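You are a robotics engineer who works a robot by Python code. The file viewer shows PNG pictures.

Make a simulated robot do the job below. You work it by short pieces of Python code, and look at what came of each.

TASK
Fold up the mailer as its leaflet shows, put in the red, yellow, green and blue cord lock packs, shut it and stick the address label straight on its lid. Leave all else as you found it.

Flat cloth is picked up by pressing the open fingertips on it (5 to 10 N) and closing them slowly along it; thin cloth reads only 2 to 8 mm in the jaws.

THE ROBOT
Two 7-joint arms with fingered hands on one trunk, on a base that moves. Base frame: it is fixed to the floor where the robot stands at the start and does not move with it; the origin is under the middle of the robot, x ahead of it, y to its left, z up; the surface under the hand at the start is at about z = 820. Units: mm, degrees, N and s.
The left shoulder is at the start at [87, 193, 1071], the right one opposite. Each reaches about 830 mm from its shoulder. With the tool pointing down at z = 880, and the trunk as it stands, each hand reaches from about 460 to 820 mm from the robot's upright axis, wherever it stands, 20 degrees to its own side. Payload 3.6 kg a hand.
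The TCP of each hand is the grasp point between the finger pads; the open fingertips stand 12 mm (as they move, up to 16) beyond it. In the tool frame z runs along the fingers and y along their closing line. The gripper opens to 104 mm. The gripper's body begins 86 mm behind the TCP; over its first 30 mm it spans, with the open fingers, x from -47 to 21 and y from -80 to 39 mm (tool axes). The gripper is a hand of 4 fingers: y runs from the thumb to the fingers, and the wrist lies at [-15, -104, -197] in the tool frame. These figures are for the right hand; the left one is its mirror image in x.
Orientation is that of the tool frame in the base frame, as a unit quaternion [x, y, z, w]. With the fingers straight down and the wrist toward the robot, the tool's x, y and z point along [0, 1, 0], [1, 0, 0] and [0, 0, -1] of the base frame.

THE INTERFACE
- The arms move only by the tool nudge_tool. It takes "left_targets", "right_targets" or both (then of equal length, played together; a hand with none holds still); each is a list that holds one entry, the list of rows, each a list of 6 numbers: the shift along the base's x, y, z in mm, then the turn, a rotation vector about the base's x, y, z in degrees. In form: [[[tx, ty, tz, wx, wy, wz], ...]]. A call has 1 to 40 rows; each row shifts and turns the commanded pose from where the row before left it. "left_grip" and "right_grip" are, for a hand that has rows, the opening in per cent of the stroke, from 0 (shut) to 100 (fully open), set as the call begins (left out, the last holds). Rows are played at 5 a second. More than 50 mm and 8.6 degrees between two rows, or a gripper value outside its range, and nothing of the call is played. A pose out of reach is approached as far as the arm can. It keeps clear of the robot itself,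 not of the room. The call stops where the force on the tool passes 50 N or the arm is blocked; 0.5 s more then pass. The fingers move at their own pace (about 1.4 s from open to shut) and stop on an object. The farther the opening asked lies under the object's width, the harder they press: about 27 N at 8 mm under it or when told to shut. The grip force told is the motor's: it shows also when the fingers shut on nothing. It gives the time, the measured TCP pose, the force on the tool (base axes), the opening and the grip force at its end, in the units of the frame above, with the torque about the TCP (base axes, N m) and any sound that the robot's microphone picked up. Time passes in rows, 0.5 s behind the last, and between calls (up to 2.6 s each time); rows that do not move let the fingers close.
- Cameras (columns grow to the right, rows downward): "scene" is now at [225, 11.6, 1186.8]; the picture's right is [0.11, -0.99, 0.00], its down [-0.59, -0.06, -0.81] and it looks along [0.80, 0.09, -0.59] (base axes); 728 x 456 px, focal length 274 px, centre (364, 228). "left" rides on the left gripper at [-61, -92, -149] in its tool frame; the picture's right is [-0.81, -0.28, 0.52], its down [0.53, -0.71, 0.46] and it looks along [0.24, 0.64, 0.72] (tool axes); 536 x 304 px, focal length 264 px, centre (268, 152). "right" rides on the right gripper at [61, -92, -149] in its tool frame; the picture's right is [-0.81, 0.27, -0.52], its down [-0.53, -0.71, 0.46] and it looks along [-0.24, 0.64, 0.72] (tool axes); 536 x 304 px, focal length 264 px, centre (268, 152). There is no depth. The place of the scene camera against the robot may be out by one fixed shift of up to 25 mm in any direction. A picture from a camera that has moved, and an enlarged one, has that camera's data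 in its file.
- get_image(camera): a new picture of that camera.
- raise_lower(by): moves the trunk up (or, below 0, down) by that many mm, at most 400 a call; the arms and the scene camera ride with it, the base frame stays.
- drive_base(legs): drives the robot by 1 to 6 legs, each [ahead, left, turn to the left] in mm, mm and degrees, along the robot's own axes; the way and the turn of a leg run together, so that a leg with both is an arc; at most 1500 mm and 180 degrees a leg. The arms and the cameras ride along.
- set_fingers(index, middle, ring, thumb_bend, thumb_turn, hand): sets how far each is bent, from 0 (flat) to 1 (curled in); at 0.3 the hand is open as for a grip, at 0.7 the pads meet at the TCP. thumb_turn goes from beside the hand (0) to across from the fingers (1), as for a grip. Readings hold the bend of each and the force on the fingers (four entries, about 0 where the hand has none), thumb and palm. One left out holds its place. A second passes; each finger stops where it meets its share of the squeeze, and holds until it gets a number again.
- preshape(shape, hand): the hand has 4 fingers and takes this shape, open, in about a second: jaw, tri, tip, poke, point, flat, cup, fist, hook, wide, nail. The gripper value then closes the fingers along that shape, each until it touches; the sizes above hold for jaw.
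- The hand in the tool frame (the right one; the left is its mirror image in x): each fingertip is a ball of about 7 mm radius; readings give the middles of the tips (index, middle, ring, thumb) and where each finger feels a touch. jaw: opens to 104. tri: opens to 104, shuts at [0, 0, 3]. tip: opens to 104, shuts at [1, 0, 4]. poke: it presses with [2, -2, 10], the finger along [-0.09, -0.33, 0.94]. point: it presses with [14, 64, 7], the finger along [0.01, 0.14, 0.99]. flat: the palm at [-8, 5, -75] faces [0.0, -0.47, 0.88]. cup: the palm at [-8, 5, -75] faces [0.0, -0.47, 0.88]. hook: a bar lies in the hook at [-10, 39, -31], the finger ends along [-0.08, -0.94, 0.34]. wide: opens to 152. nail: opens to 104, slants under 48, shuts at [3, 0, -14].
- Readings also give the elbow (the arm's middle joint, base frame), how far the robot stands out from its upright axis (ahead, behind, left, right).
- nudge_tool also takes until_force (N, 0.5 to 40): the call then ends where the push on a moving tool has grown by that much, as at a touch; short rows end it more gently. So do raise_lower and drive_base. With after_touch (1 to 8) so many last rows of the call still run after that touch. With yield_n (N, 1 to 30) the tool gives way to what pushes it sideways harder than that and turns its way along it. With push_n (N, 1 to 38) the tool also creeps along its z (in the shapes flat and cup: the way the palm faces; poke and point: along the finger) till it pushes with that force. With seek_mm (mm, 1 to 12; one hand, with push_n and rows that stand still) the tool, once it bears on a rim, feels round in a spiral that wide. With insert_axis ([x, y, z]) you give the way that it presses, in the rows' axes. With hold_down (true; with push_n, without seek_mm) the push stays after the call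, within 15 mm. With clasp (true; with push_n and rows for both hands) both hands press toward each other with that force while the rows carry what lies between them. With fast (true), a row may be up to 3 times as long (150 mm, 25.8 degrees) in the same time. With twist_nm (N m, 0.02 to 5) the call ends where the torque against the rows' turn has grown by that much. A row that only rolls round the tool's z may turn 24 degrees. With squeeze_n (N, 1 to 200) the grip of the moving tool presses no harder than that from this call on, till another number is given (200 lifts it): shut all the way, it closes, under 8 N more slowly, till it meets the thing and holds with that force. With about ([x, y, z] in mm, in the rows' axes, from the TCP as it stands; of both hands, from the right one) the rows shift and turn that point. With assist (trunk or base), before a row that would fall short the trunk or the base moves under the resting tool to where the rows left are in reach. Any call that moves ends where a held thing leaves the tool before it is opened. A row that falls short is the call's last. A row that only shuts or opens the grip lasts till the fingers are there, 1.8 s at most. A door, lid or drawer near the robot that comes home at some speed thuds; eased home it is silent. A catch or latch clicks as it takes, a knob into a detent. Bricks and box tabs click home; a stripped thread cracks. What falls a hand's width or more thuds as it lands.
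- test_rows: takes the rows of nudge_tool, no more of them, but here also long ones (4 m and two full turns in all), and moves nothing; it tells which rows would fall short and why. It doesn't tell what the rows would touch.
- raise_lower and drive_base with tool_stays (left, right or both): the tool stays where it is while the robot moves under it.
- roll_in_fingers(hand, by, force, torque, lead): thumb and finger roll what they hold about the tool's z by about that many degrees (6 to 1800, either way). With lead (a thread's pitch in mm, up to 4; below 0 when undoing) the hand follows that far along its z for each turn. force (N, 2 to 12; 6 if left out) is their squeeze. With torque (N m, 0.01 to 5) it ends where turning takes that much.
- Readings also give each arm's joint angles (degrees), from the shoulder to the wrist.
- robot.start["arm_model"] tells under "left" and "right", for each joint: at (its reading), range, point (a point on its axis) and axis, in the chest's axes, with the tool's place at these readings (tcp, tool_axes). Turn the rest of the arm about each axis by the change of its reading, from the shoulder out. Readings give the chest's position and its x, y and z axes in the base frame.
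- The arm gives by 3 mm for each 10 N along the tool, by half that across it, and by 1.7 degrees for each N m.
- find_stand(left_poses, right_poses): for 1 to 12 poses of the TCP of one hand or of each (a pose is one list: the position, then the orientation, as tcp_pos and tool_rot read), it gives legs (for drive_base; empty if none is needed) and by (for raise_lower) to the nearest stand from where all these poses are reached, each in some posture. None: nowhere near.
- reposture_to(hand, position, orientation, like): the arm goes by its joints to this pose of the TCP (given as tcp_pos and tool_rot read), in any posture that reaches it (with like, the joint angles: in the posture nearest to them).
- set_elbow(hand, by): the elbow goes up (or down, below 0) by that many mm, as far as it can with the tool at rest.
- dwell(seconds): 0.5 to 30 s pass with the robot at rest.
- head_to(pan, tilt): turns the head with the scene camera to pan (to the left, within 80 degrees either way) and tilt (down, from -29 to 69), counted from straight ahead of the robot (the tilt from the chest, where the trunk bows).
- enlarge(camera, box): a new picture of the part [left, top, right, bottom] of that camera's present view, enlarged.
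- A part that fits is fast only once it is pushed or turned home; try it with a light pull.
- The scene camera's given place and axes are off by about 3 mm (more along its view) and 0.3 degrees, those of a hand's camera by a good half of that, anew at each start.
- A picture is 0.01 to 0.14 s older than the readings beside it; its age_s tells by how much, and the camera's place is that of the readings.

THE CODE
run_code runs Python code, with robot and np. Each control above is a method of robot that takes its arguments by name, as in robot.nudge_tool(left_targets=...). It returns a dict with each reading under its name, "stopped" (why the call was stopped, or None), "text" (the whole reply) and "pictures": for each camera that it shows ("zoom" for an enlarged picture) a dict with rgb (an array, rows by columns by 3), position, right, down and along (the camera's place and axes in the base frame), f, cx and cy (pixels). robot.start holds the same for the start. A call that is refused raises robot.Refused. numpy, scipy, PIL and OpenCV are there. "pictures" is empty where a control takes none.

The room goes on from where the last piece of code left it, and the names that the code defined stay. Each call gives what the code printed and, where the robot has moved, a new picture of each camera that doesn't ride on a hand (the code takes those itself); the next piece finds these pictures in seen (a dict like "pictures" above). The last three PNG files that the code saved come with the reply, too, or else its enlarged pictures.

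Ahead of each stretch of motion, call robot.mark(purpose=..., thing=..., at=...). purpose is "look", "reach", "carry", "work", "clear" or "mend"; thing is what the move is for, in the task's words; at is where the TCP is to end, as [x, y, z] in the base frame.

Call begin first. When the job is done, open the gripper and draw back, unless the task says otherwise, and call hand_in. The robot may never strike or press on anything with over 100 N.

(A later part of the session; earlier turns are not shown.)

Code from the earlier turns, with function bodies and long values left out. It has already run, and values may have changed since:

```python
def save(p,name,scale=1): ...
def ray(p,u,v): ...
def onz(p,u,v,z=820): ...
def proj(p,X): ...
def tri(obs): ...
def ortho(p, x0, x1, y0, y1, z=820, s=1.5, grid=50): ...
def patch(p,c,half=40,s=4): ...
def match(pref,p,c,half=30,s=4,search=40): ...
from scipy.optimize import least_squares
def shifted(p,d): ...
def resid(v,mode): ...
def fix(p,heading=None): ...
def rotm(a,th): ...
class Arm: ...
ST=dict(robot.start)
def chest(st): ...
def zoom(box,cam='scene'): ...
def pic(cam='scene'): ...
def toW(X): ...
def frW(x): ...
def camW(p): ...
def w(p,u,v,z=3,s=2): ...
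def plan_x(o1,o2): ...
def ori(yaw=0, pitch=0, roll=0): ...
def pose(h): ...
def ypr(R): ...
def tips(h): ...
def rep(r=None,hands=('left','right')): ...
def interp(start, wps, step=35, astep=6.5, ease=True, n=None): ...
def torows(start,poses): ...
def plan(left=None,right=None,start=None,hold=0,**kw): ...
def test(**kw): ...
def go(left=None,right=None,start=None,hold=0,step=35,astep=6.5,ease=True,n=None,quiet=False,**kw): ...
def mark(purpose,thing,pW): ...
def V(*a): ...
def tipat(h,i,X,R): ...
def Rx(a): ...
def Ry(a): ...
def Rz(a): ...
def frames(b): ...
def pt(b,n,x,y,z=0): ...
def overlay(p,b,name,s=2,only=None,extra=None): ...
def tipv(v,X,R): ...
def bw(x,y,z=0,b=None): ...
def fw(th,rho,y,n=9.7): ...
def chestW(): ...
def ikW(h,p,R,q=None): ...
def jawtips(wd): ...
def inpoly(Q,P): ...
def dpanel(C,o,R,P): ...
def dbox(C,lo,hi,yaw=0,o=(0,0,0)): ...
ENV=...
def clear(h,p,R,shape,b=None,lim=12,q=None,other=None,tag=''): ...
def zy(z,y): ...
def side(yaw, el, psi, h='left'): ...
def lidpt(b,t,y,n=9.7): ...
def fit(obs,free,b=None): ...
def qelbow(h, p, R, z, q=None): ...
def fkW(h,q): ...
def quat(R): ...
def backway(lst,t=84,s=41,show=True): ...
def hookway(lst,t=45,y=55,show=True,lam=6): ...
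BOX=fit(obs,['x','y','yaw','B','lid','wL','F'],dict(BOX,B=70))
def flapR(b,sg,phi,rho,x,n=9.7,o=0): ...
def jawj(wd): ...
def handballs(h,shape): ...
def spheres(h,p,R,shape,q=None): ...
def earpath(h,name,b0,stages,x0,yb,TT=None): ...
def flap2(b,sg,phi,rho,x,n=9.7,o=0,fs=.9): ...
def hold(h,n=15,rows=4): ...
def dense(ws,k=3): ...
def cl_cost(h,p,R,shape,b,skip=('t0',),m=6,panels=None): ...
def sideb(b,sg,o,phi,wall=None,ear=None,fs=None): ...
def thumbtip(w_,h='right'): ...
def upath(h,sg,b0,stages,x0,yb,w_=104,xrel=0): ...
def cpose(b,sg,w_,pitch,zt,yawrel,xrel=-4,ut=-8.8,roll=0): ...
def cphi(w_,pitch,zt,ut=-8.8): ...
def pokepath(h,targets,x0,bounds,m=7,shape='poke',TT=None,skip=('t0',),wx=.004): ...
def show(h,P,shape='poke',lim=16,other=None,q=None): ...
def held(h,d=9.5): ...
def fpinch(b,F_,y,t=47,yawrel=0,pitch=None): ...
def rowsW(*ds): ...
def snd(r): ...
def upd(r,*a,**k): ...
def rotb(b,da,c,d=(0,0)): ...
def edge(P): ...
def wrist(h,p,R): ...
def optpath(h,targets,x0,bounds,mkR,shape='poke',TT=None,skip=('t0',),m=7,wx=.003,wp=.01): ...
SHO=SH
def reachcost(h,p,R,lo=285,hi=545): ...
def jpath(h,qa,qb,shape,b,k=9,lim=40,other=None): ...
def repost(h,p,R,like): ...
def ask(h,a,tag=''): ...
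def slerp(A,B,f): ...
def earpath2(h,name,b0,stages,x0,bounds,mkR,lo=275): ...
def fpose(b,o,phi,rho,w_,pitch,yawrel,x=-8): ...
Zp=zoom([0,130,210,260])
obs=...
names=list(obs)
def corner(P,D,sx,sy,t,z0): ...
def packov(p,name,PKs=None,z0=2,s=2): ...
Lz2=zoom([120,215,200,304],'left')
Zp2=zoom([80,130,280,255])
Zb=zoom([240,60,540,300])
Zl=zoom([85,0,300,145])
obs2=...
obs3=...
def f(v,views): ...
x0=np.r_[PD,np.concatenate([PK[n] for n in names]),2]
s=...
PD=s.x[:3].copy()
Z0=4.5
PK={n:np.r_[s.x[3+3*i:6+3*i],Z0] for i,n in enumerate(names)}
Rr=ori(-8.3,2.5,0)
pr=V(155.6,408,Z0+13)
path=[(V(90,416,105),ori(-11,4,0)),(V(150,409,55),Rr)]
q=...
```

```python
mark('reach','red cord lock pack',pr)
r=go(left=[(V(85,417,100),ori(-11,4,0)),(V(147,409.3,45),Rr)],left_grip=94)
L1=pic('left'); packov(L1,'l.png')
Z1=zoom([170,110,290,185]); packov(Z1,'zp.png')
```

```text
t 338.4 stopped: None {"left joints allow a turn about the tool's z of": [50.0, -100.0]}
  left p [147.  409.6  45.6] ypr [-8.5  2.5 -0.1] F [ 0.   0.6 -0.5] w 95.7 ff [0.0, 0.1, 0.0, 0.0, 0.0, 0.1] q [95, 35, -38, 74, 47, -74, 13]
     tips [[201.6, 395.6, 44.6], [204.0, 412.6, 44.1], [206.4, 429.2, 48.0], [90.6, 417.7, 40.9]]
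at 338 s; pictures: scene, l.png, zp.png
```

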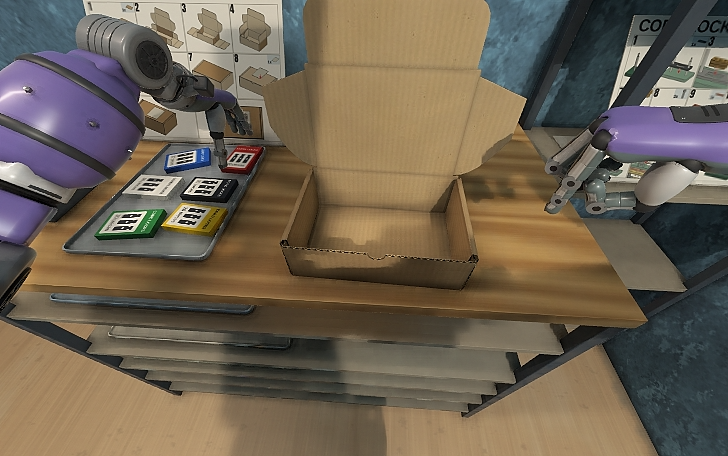

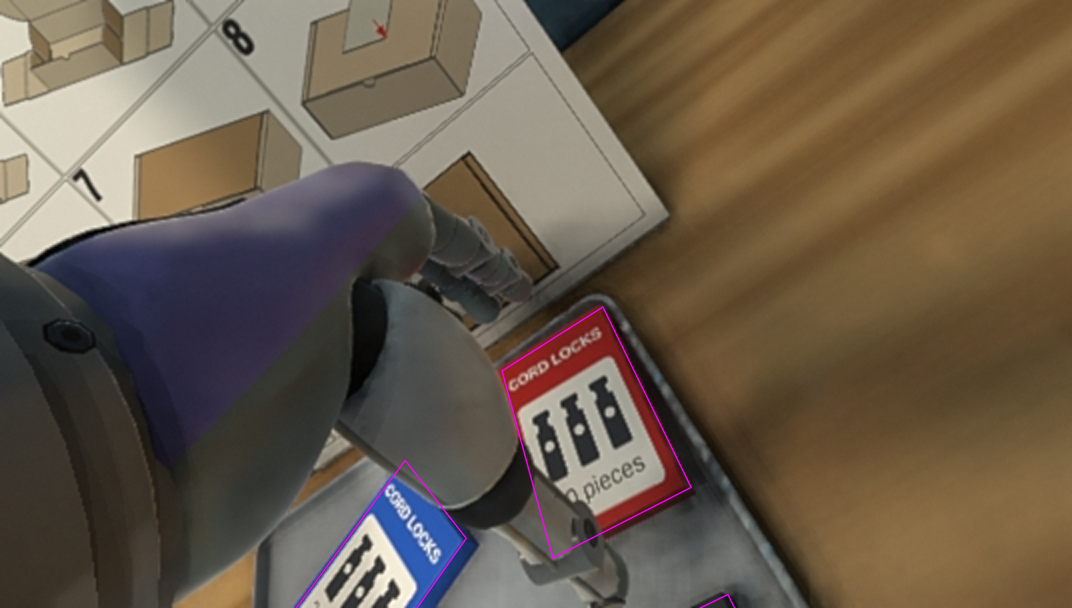

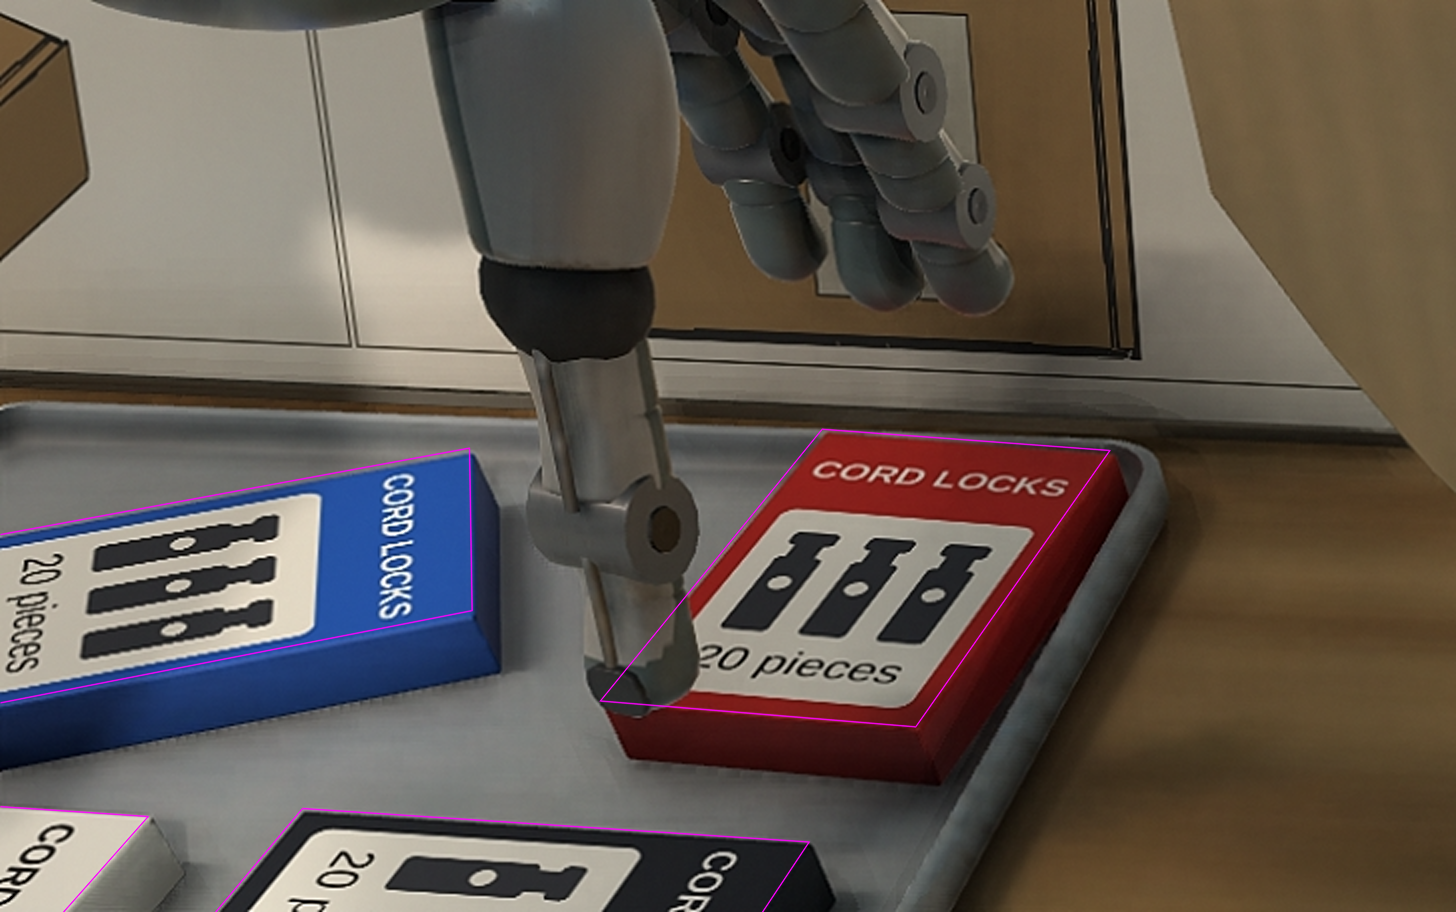

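```python
Lz=zoom([230,95,370,290],'left'); packov(Lz,'l.png',s=3); print(Lz['rgb'].shape)
print(np.round(w(L1,668,213,0),1),np.round(w(L1,668,213,5),1))
```

```text
(304, 536, 3)
[226.8 322.9   0. ] [222.  323.9   5. ]
at 338 s; pictures: l.png
```

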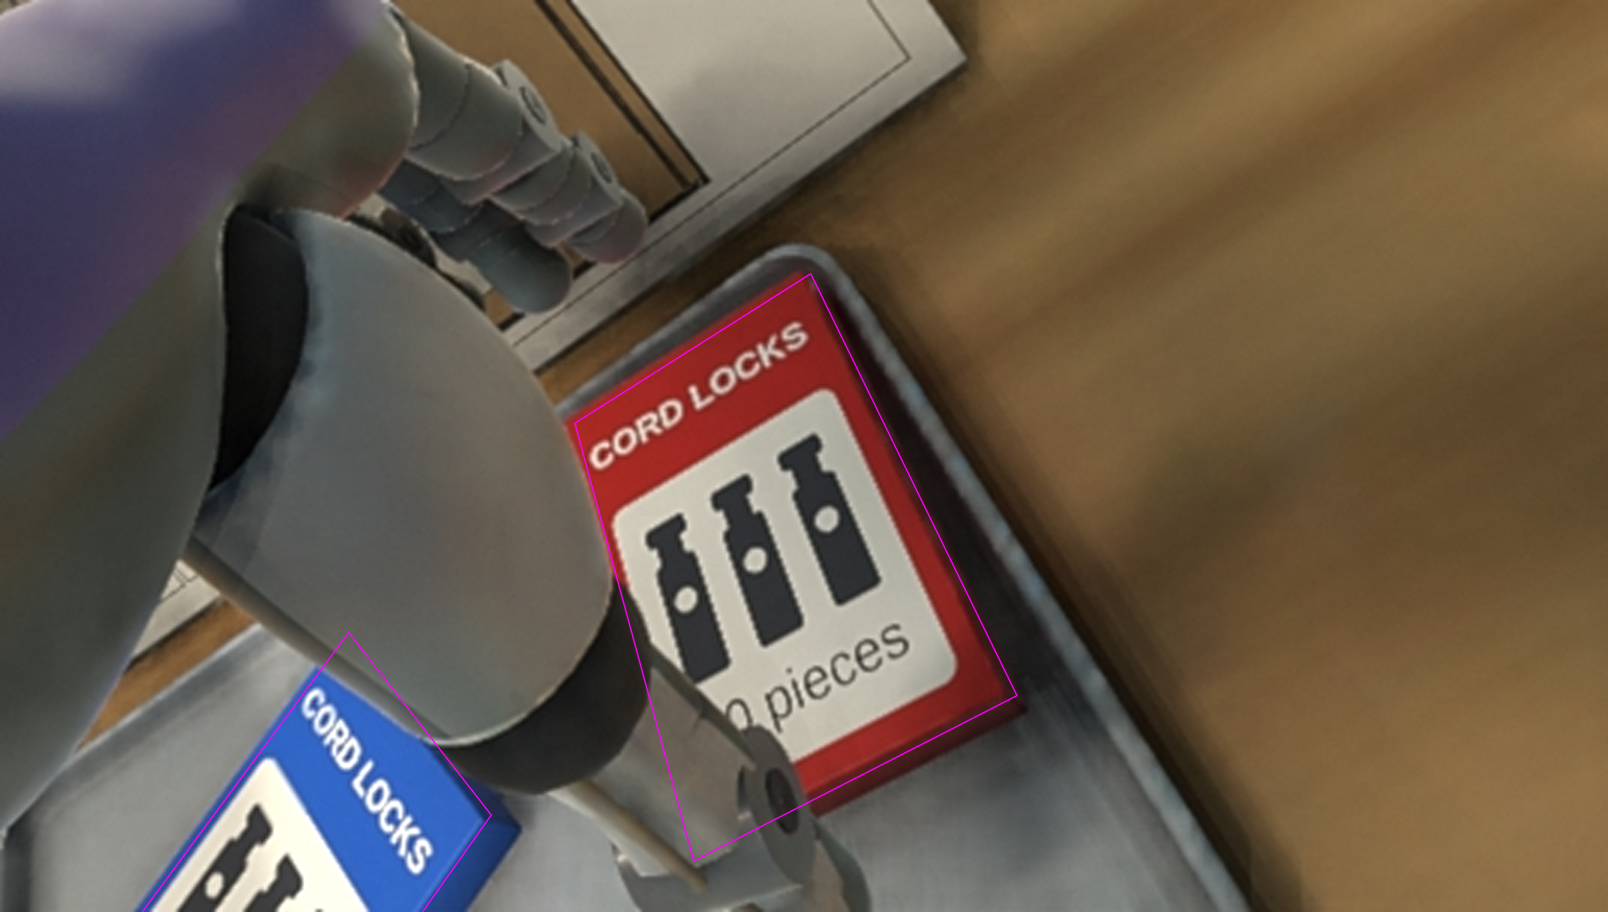

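```python
for z in (7,9,11,13):
    print(z,'hand rim outer',np.round(w(Lz,670,318,z,3),1),np.round(w(Lz,180,678,z,3),1),'scene',np.round(w(Z1,760,423,z),1),np.round(w(Z1,300,410,z),1))
for z in (13,15,16,17):
    print(z,'red far right',np.round(w(Lz,803,270,z,3),1),np.round(w(Z1,1111,452,z),1),'near right',np.round(w(Lz,1008,685,z,3),1),np.round(w(Z1,919,728,z),1))
for z in (0,4,8): print(z,'leaflet',np.round(w(Lz,700,262,z,3),1),np.round(w(Z1,1300,432,z),1))
```

```text
7 hand rim outer [214.5 404.    7. ] [223.8 545.4   7. ] scene [217.6 449.1   7. ] [223.5 538.1   7. ]
9 hand rim outer [212.6 403.5   9. ] [221.8 543.5   9. ] scene [214.2 447.4   9. ] [220.1 535.8   9. ]
11 hand rim outer [210.8 403.1  11. ] [219.8 541.5  11. ] scene [210.9 445.6  11. ] [216.7 533.5  11. ]
13 hand rim outer [208.9 402.7  13. ] [217.9 539.5  13. ] scene [207.5 443.9  13. ] [213.3 531.3  13. ]
13 red far right [196.8 375.6  13. ] [196.6 376.3  13. ] near right [111.5 387.6  13. ] [112.2 388.4  13. ]
15 red far right [195.  375.5  15. ] [193.4 374.9  15. ] near right [110.7 387.3  15. ] [109.4 387.   15. ]
16 red far right [194.2 375.4  16. ] [191.7 374.3  16. ] near right [110.3 387.2  16. ] [108.  386.3  16. ]
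17 red far right [193.3 375.4  17. ] [190.1 373.6  17. ] near right [110. 387.  17.] [106.6 385.6  17. ]
0 leaflet [228.3 393.4   0. ] [224.6 350.1   0. ]
4 leaflet [224.4 392.8   4. ] [217.9 347.9   4. ]
8 leaflet [220.6 392.1   8. ] [211.3 345.6   8. ]
at 338 s; pictures: none, as the robot has not moved
```

```python
Z0=2.4
for n in PK: PK[n][3]=Z0; PK[n][:2]+=V(3.0,2.2,0)[:2]
PK['red'][:2]=(157.9,408.9)
r=go(left=[(V(156,408.6,26),Rr)],quiet=True)
r=go(left=[(V(156,408.6,13.5),Rr)],step=3,until_force=2,ease=False)
L2=zoom([230,95,370,290],'left'); packov(L2,'l.png',s=3)
```

```text
t 340.7 stopped: stopped in row 5 (left hand): the force on the tool changed by as much as was asked; the commanded pose now lies on the row's line, as far along as the tool got {'left_touch': [[-6.5, 50.9, 6.8], None, None, [-0.1, -56.9, 8.3]], "left joints allow a turn about the tool's z of": [50.0, -90.0], 'stopped in row 5 (left hand)': "the force on the tool changed by as much as was asked; the commanded pose now lies on the row's line, as far along as the tool got"}
  left p [154.4 408.5  16.4] ypr [-8.2  2.6  0.2] F [0.5 0.5 1. ] w 94.5 ff [0.4, 0.1, 0.0, 0.0, 0.6, 0.0] q [93, 34, -39, 71, 45, -70, 12]
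     tips [[209.1, 394.2, 16.0], [211.4, 411.7, 15.1], [213.7, 428.3, 19.0], [98.0, 416.3, 11.6]]
at 341 s; pictures: scene, l.png
```

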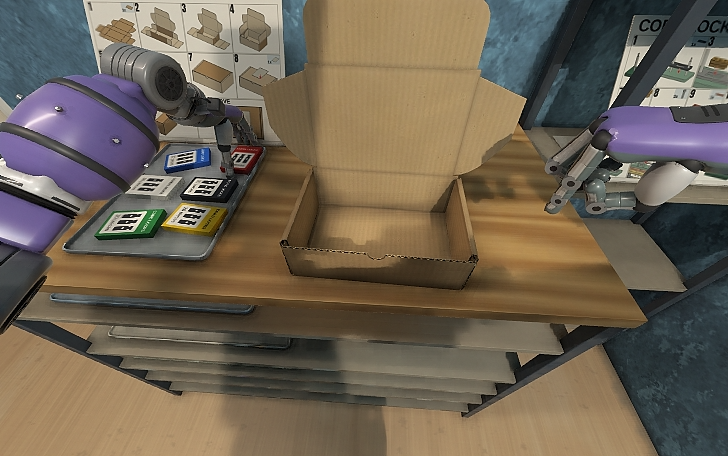

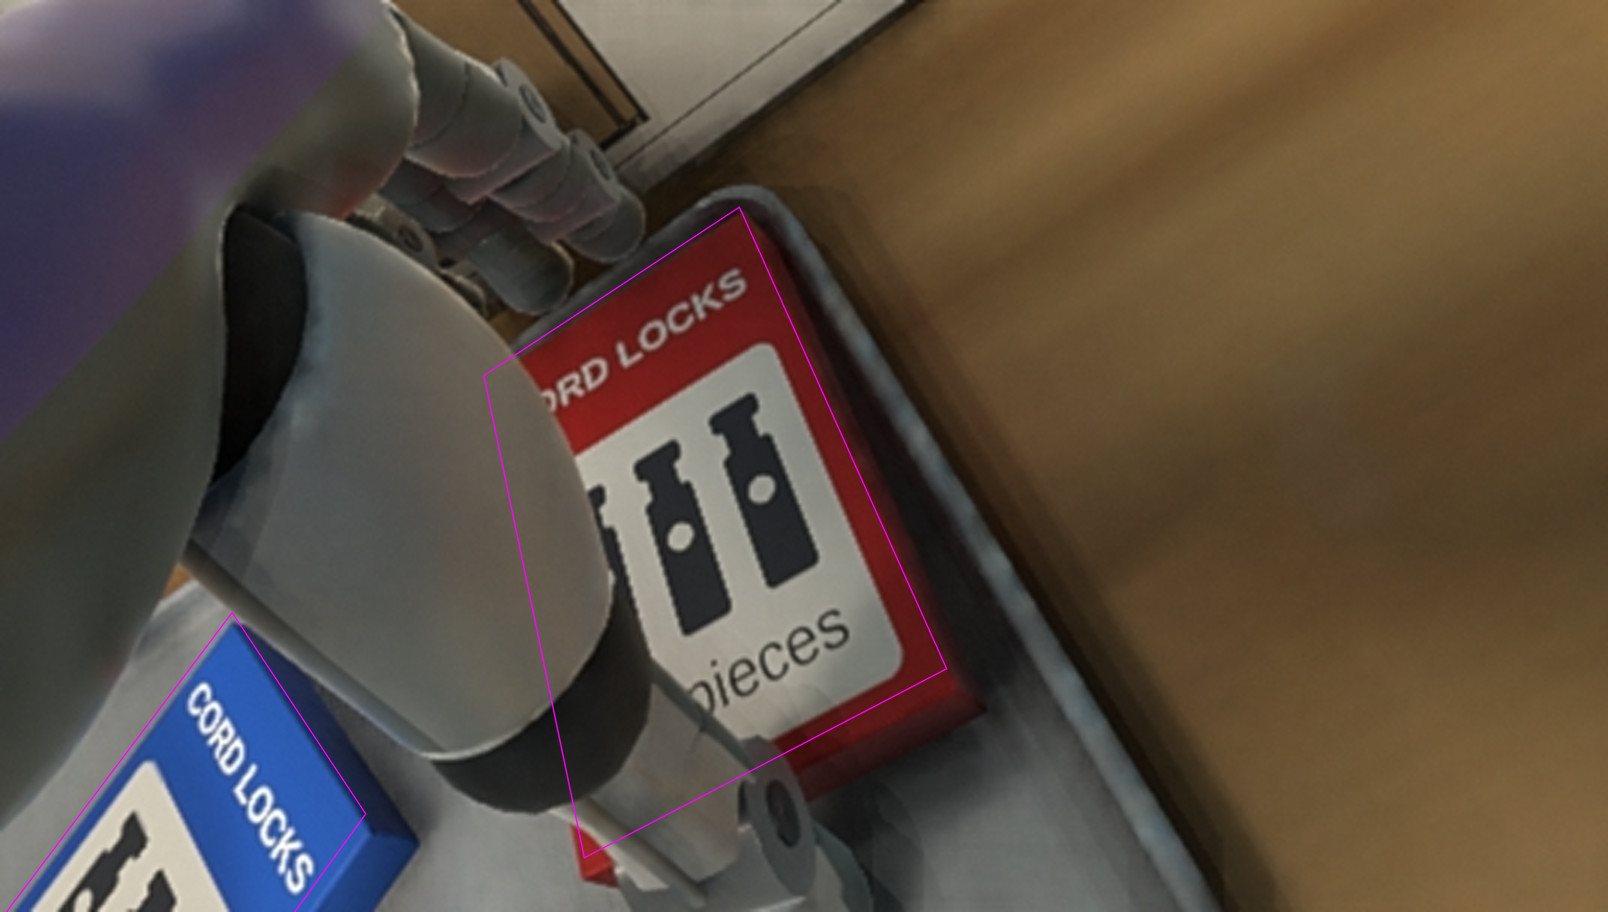

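```python
Z0=4.1
for n in PK: PK[n][3]=Z0; PK[n][:2]-=V(2.2,1.6,0)[:2]
R1=ori(-8.3,0.6,0)
r=go(left=[(V(151,409,16.6),ori(-8.3,2.2,0)),(V(147,409.6,15.3),R1)],n=3,ease=False,left_grip=86,squeeze_n=8)
r=upd(robot.nudge_tool(left_targets=[[[0.]*6]],left_grip=70)); rep(r,['left'])
L2=zoom([230,95,370,290],'left'); packov(L2,'l.png',s=3)
```

```text
t 341.6 stopped: None {'left_touch': [[-5.6, 49.6, 7.4], None, [25.9, 45.5, 1.2], [-0.7, -40.9, 1.3]], "left joints allow a turn about the tool's z of": [50.0, -90.0]}
  left p [149.1 409.8  17.6] ypr [-8.4  1.1 -0.1] F [ 2.  -0.9  3.3] w 93.7 ff [3.3, 0.0, 0.8, 0.0, 0.9, 0.0] q [94, 34, -39, 72, 46, -72, 12]
     tips [[201.7, 396.3, 14.6], [205.5, 412.3, 14.2], [202.4, 429.5, 18.3], [103.3, 415.9, 11.4]]
t 342.0 stopped: None {'left_mean force': [2.17, -0.74, 3.1], 'left_touch': [[-6.4, 48.8, 6.7], None, [26.5, 45.0, 2.3], [-0.8, -41.7, 1.7]], 'right_mean force': [-0.04, -0.14, -0.05], "left joints allow a turn about the tool's z of": [50.0, -90.0]}
  left p [149.2 409.8  17.5] ypr [-8.4  1.2 -0.1] F [ 2.5 -0.4  3.7] w 93.5 ff [3.4, 0.1, 1.1, 0.1, 1.1, 0.1] q [94, 34, -39, 72, 46, -72, 12]
     tips [[200.9, 396.1, 14.2], [204.3, 412.4, 14.8], [202.7, 429.3, 18.6], [103.5, 417.3, 11.5]]
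at 342 s; pictures: scene, l.png
```

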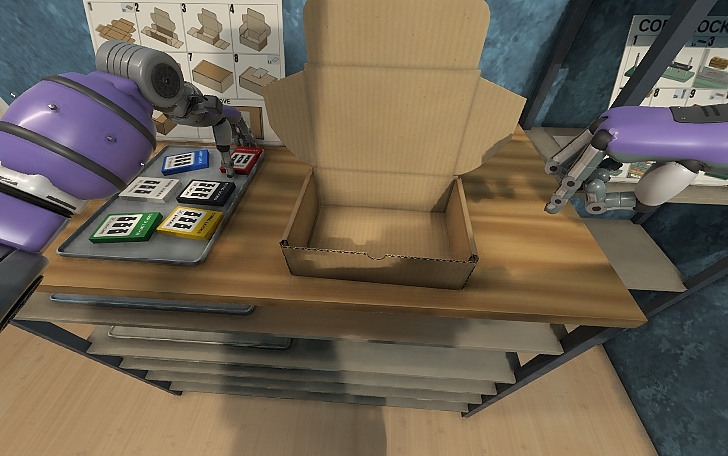

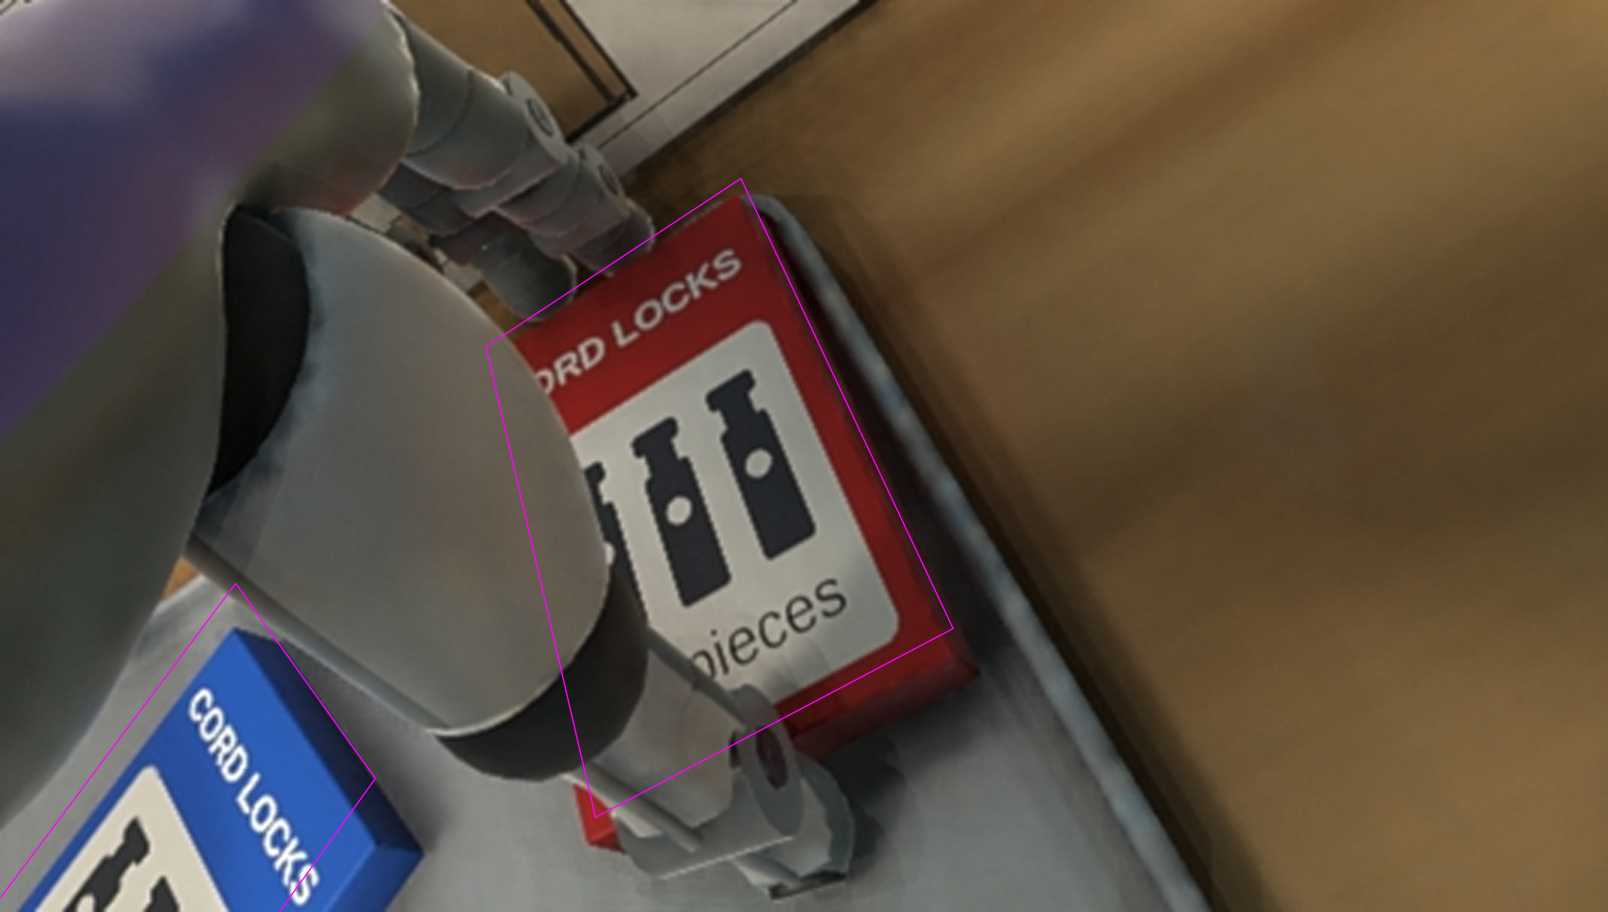

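```python
mark('mend','red cord lock pack',V(149.2,409.8,19))
R2=ori(-8.3,3.4,0)
r=go(left=[(V(149.4,409.8,19.0),R2)],start={'left':(V(147,409.6,15.3),R1)},n=2,ease=False,hold=2,left_grip=70,squeeze_n=8)
print(ST['left_finger_force'])
L2=zoom([230,95,370,290],'left'); packov(L2,'l.png',s=3)
Z1=zoom([170,110,290,185]); packov(Z1,'zp.png')
```

```text
t 343.3 stopped: None {'left_mean force': [-1.23, -0.05, 0.31], 'left_touch': [[-5.9, 44.4, 3.8], [11.0, 43.7, 5.0], [26.5, 43.9, 5.3], [-1.4, -41.2, 4.4]], 'right_mean force': [0.24, 0.23, -0.27], "left joints allow a turn about the tool's z of": [50.0, -100.0]}
  left p [150.6 410.6  17.8] ypr [-8.2  3.3  0.1] F [-0.9  0.9  0.3] w 86.3 ff [3.7, 0.7, 0.4, 0.0, 5.3, 0.1] q [92, 35, -38, 74, 45, -70, 13]
     tips [[198.1, 397.8, 17.0], [202.0, 414.6, 16.5], [199.9, 431.4, 20.8], [104.8, 416.8, 11.5]]
8.5
at 343 s; pictures: scene, l.png, zp.png
```

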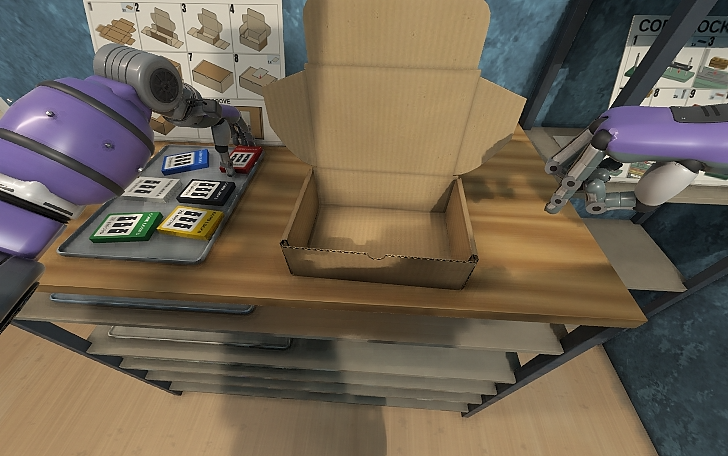

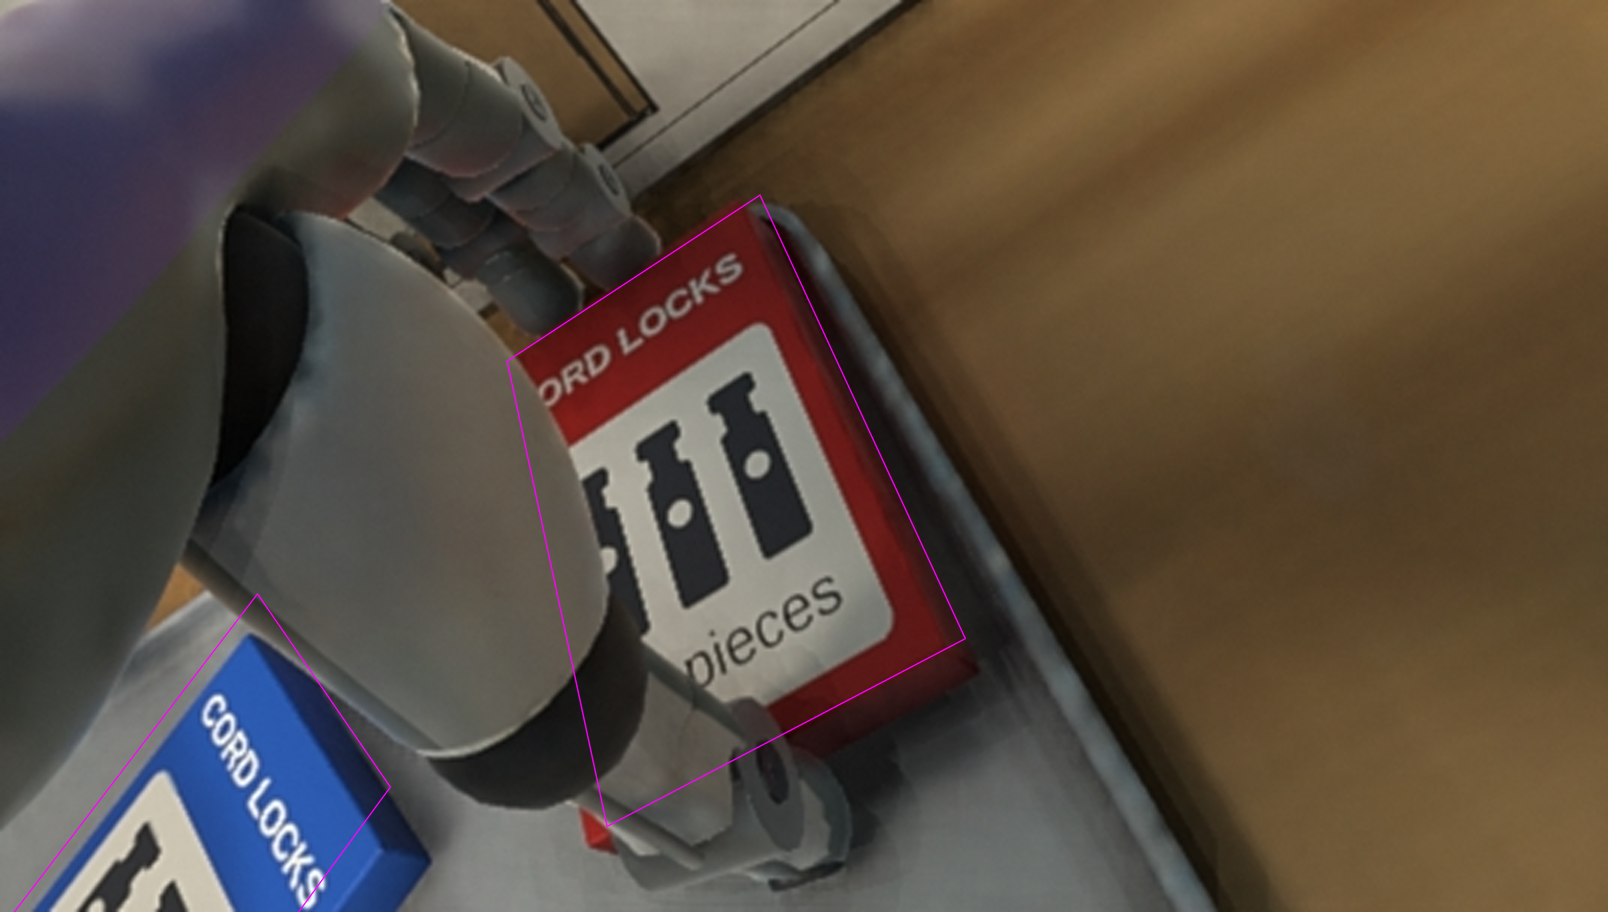

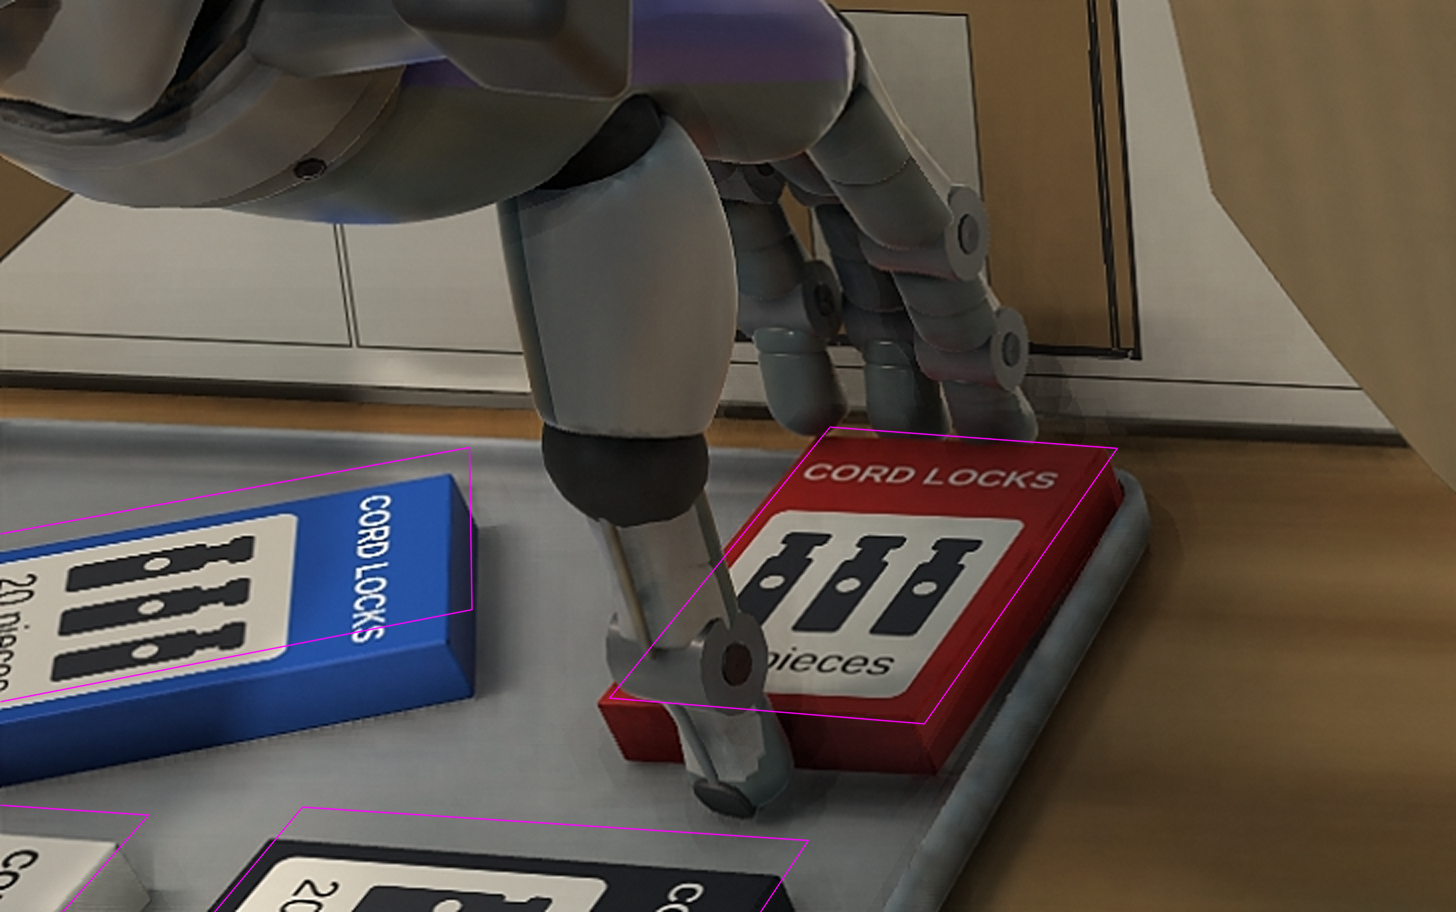

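```python
p,R=pose('left'); Rp=ori(BOX['yaw'],3.3,0)
def bxy(x,y,z,b=None): b=b or BOX; return V(b['x'],b['y'],z)+Rz(b['yaw'])@V(x,y,0)
path=[(p+V(-6,1,25),R),(V(60,405,75),R),(V(-30,375,108),Rp),(bxy(0,170,112),Rp),(bxy(0,-45,108),Rp),(bxy(0,-55,70),Rp),(bxy(0,-55,22),Rp)]
test(left=path)
oth=spheres('right',*pose('right'),'poke')[:2]
q=None
for a in interp((p,R),path,step=45,ease=False): q=clear('left',*a,86,BOX,lim=25,q=q,other=oth)
```

```text
every row is in reach
left fingertips at the last pose, as now bent (base frame): [[407.0, -524.0, 842.0], [413.0, -508.0, 842.0], [413.0, -491.0, 845.0], [316.0, -493.0, 836.0]]
 l p [129, 410, 49] q [92, 38, -37, 82, 46, -76, 16]  
 l p [89, 407, 64] q [89, 43, -35, 94, 48, -81, 22]  
 l p [49, 401, 79] q [86, 47, -33, 105, 49, -85, 27]  
 l p [11, 389, 93] q [85, 50, -31, 115, 50, -90, 34]  
 l p [-27, 376, 107] q [84, 51, -30, 124, 52, -96, 40]  
 l p [-39, 336, 110] q [87, 46, -34, 127, 49, -102, 46]  
 l p [-49, 295, 112] q [91, 39, -38, 129, 46, -107, 51]  
 l p [-54, 252, 111] q [94, 32, -43, 128, 42, -111, 56]  t3/sL:19 t3/oL:21 t3/iL:22 t0/sL:23 t3/eFL:24
 l p [-59, 210, 110] q [97, 26, -49, 126, 40, -113, 61]  
 l p [-63, 167, 110] q [102, 21, -57, 123, 40, -113, 68]  
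 l p [-68, 125, 109] q [105, 14, -62, 118, 39, -113, 72]  
 l p [-73, 83, 106] q [108, 8, -65, 113, 38, -113, 75]  
 l p [-74, 74, 65] q [104, 8, -70, 113, 34, -109, 77]  th/F:20 t3/F:23
 l p [-74, 74, 22] q [100, 9, -74, 112, 29, -105, 78]  t3/base:8 t3/table:9 t1/base:13 t0/base:13 t1/table:14 t0/table:14 th/F:16 t2/base:17 t2/table:18 t3/F:19 t1/B:22 f2/B:22 t0/B:22 f1/B:23 t2/B:23 f0/B:23
at 343 s; pictures: scene
```

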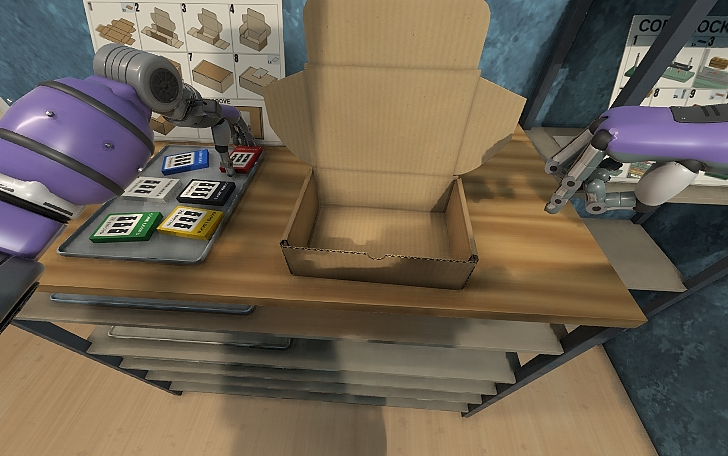

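```python
mark('carry','red cord lock pack',bxy(0,-55,17))
r=go(left=[(p+V(-3,1,12),R),(p+V(-12,1,30),R)],step=12,squeeze_n=10,left_grip=70)
print(r.get('left_touch'))
Z1=zoom([170,100,290,175]); save(Z1,'zp.png',2)
```

```text
t 344.7 stopped: None {'left_touch': [[-5.9, 44.6, 4.3], [11.6, 43.8, 6.1], [25.9, 43.2, 7.0], [0.0, -40.3, 3.6]], "left joints allow a turn about the tool's z of": [60.0, -100.0]}
  left p [137.9 411.9  49.7] ypr [-8.3  3.5  0.1] F [ 0.2  0.3 -0.8] w 83.9 ff [6.1, 1.3, 0.4, 0.0, 7.8, 0.0] q [93, 37, -37, 79, 46, -75, 14]
     tips [[185.3, 399.0, 49.1], [189.2, 415.7, 48.5], [185.4, 431.7, 51.0], [92.1, 418.8, 43.3]]
[[-5.9, 44.6, 4.3], [11.6, 43.8, 6.1], [25.9, 43.2, 7.0], [0.0, -40.3, 3.6]]
at 345 s; pictures: scene, zp.png
```

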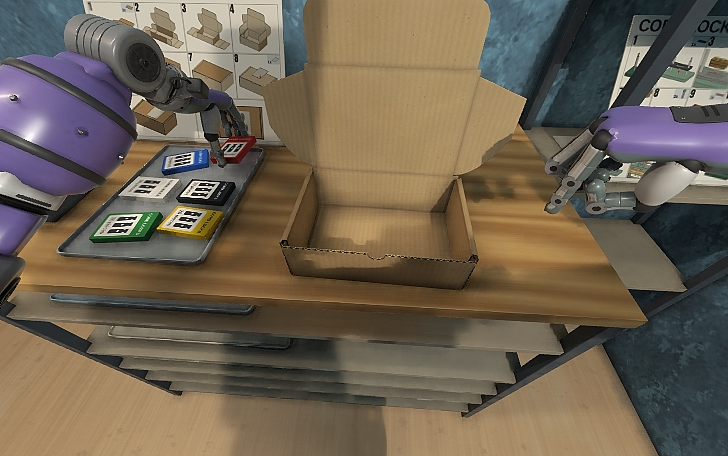

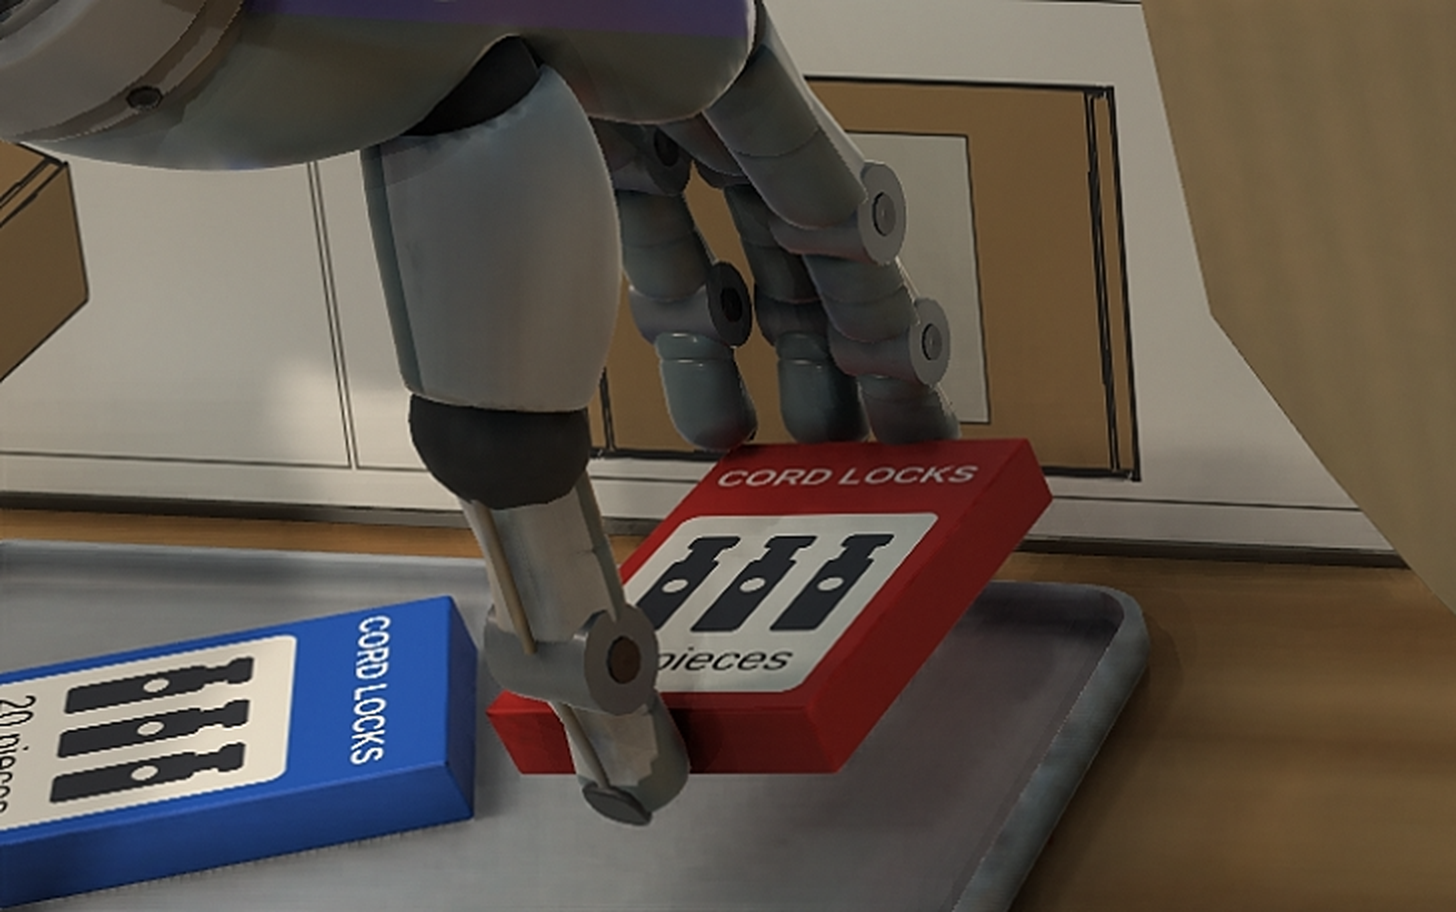

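```python
r=go(left=path[1:-1]+[(bxy(0,-55,28),Rp)],step=38)
L2=pic('left'); overlay(L2,BOX,'l.png')
```

```text
t 348.5 stopped: None {'left_touch': [[-6.5, 43.9, 3.9], [11.6, 43.8, 6.5], None, [0.4, -40.1, 4.1]], "left joints allow a turn about the tool's z of": [230.0, -60.0]}
  left p [-70.5  73.   26.3] ypr [-6.8  3.2 -0.4] F [-0.1 -0.7  0.2] w 82.0 ff [6.1, 1.7, 0.3, 0.1, 8.0, 0.0] q [116, 12, -88, 112, 42, -94, 91]
     tips [[-22.7, 61.3, 25.4], [-19.3, 78.1, 24.7], [-23.3, 94.4, 27.7], [-116.4, 79.8, 21.2]]
at 349 s; pictures: scene, l.png
```

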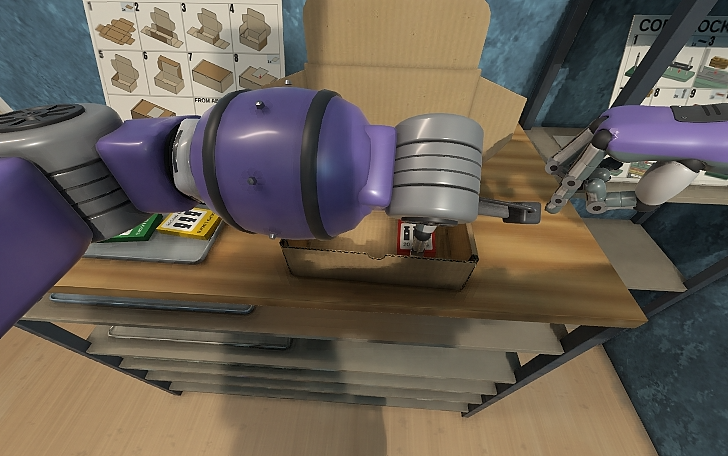

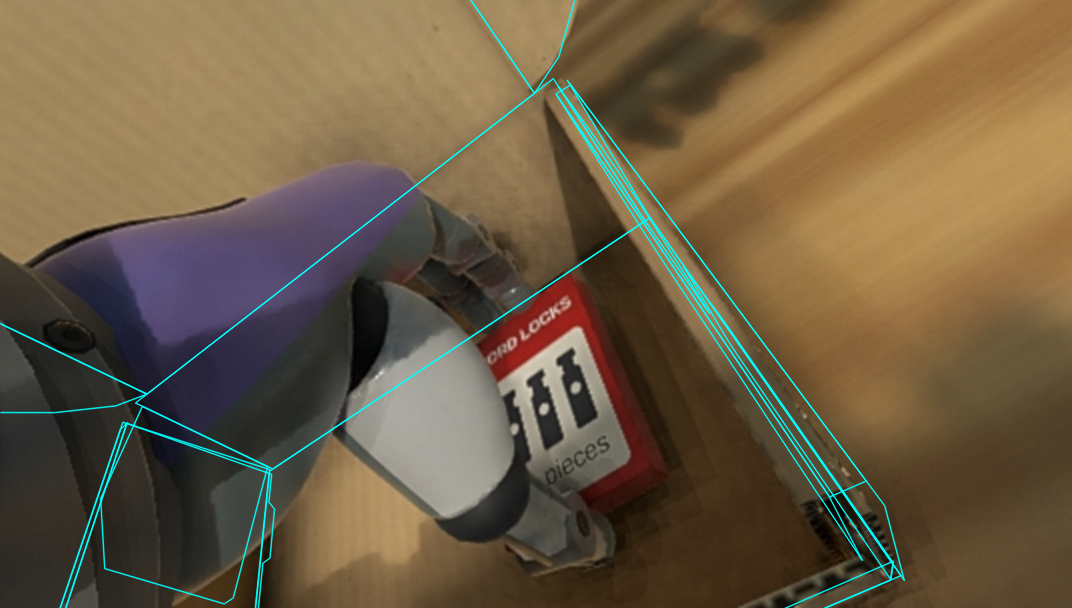

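```python
p,R=pose('left')
r=go(left=[(p+V(0,0,-12),R)],step=4,ease=False,until_force=1.5)
Zy=zoom([50,190,230,275]); packov(Zy,'zp.png')
```

```text
t 349.8 stopped: stopped in row 3 (left hand): the force on the tool changed by as much as was asked; the commanded pose now lies on the row's line, as far along as the tool got {'left_touch': [[-5.7, 44.2, 3.7], [11.3, 43.9, 4.8], [26.5, 43.1, 7.3], [-0.8, -40.2, 4.2]], "left joints allow a turn about the tool's z of": [230.0, -60.0], 'stopped in row 3 (left hand)': "the force on the tool changed by as much as was asked; the commanded pose now lies on the row's line, as far along as the tool got"}
  left p [-72.6  73.7  18.9] ypr [-6.8  3.2 -0.3] F [-0.5  0.   1.3] w 82.7 ff [6.2, 1.5, 1.1, 0.1, 7.5, 0.0] q [115, 12, -89, 112, 41, -94, 91]
     tips [[-24.8, 62.1, 18.1], [-21.4, 78.9, 17.4], [-25.5, 95.1, 20.4], [-118.3, 78.6, 11.5]]
at 350 s; pictures: scene, zp.png
```

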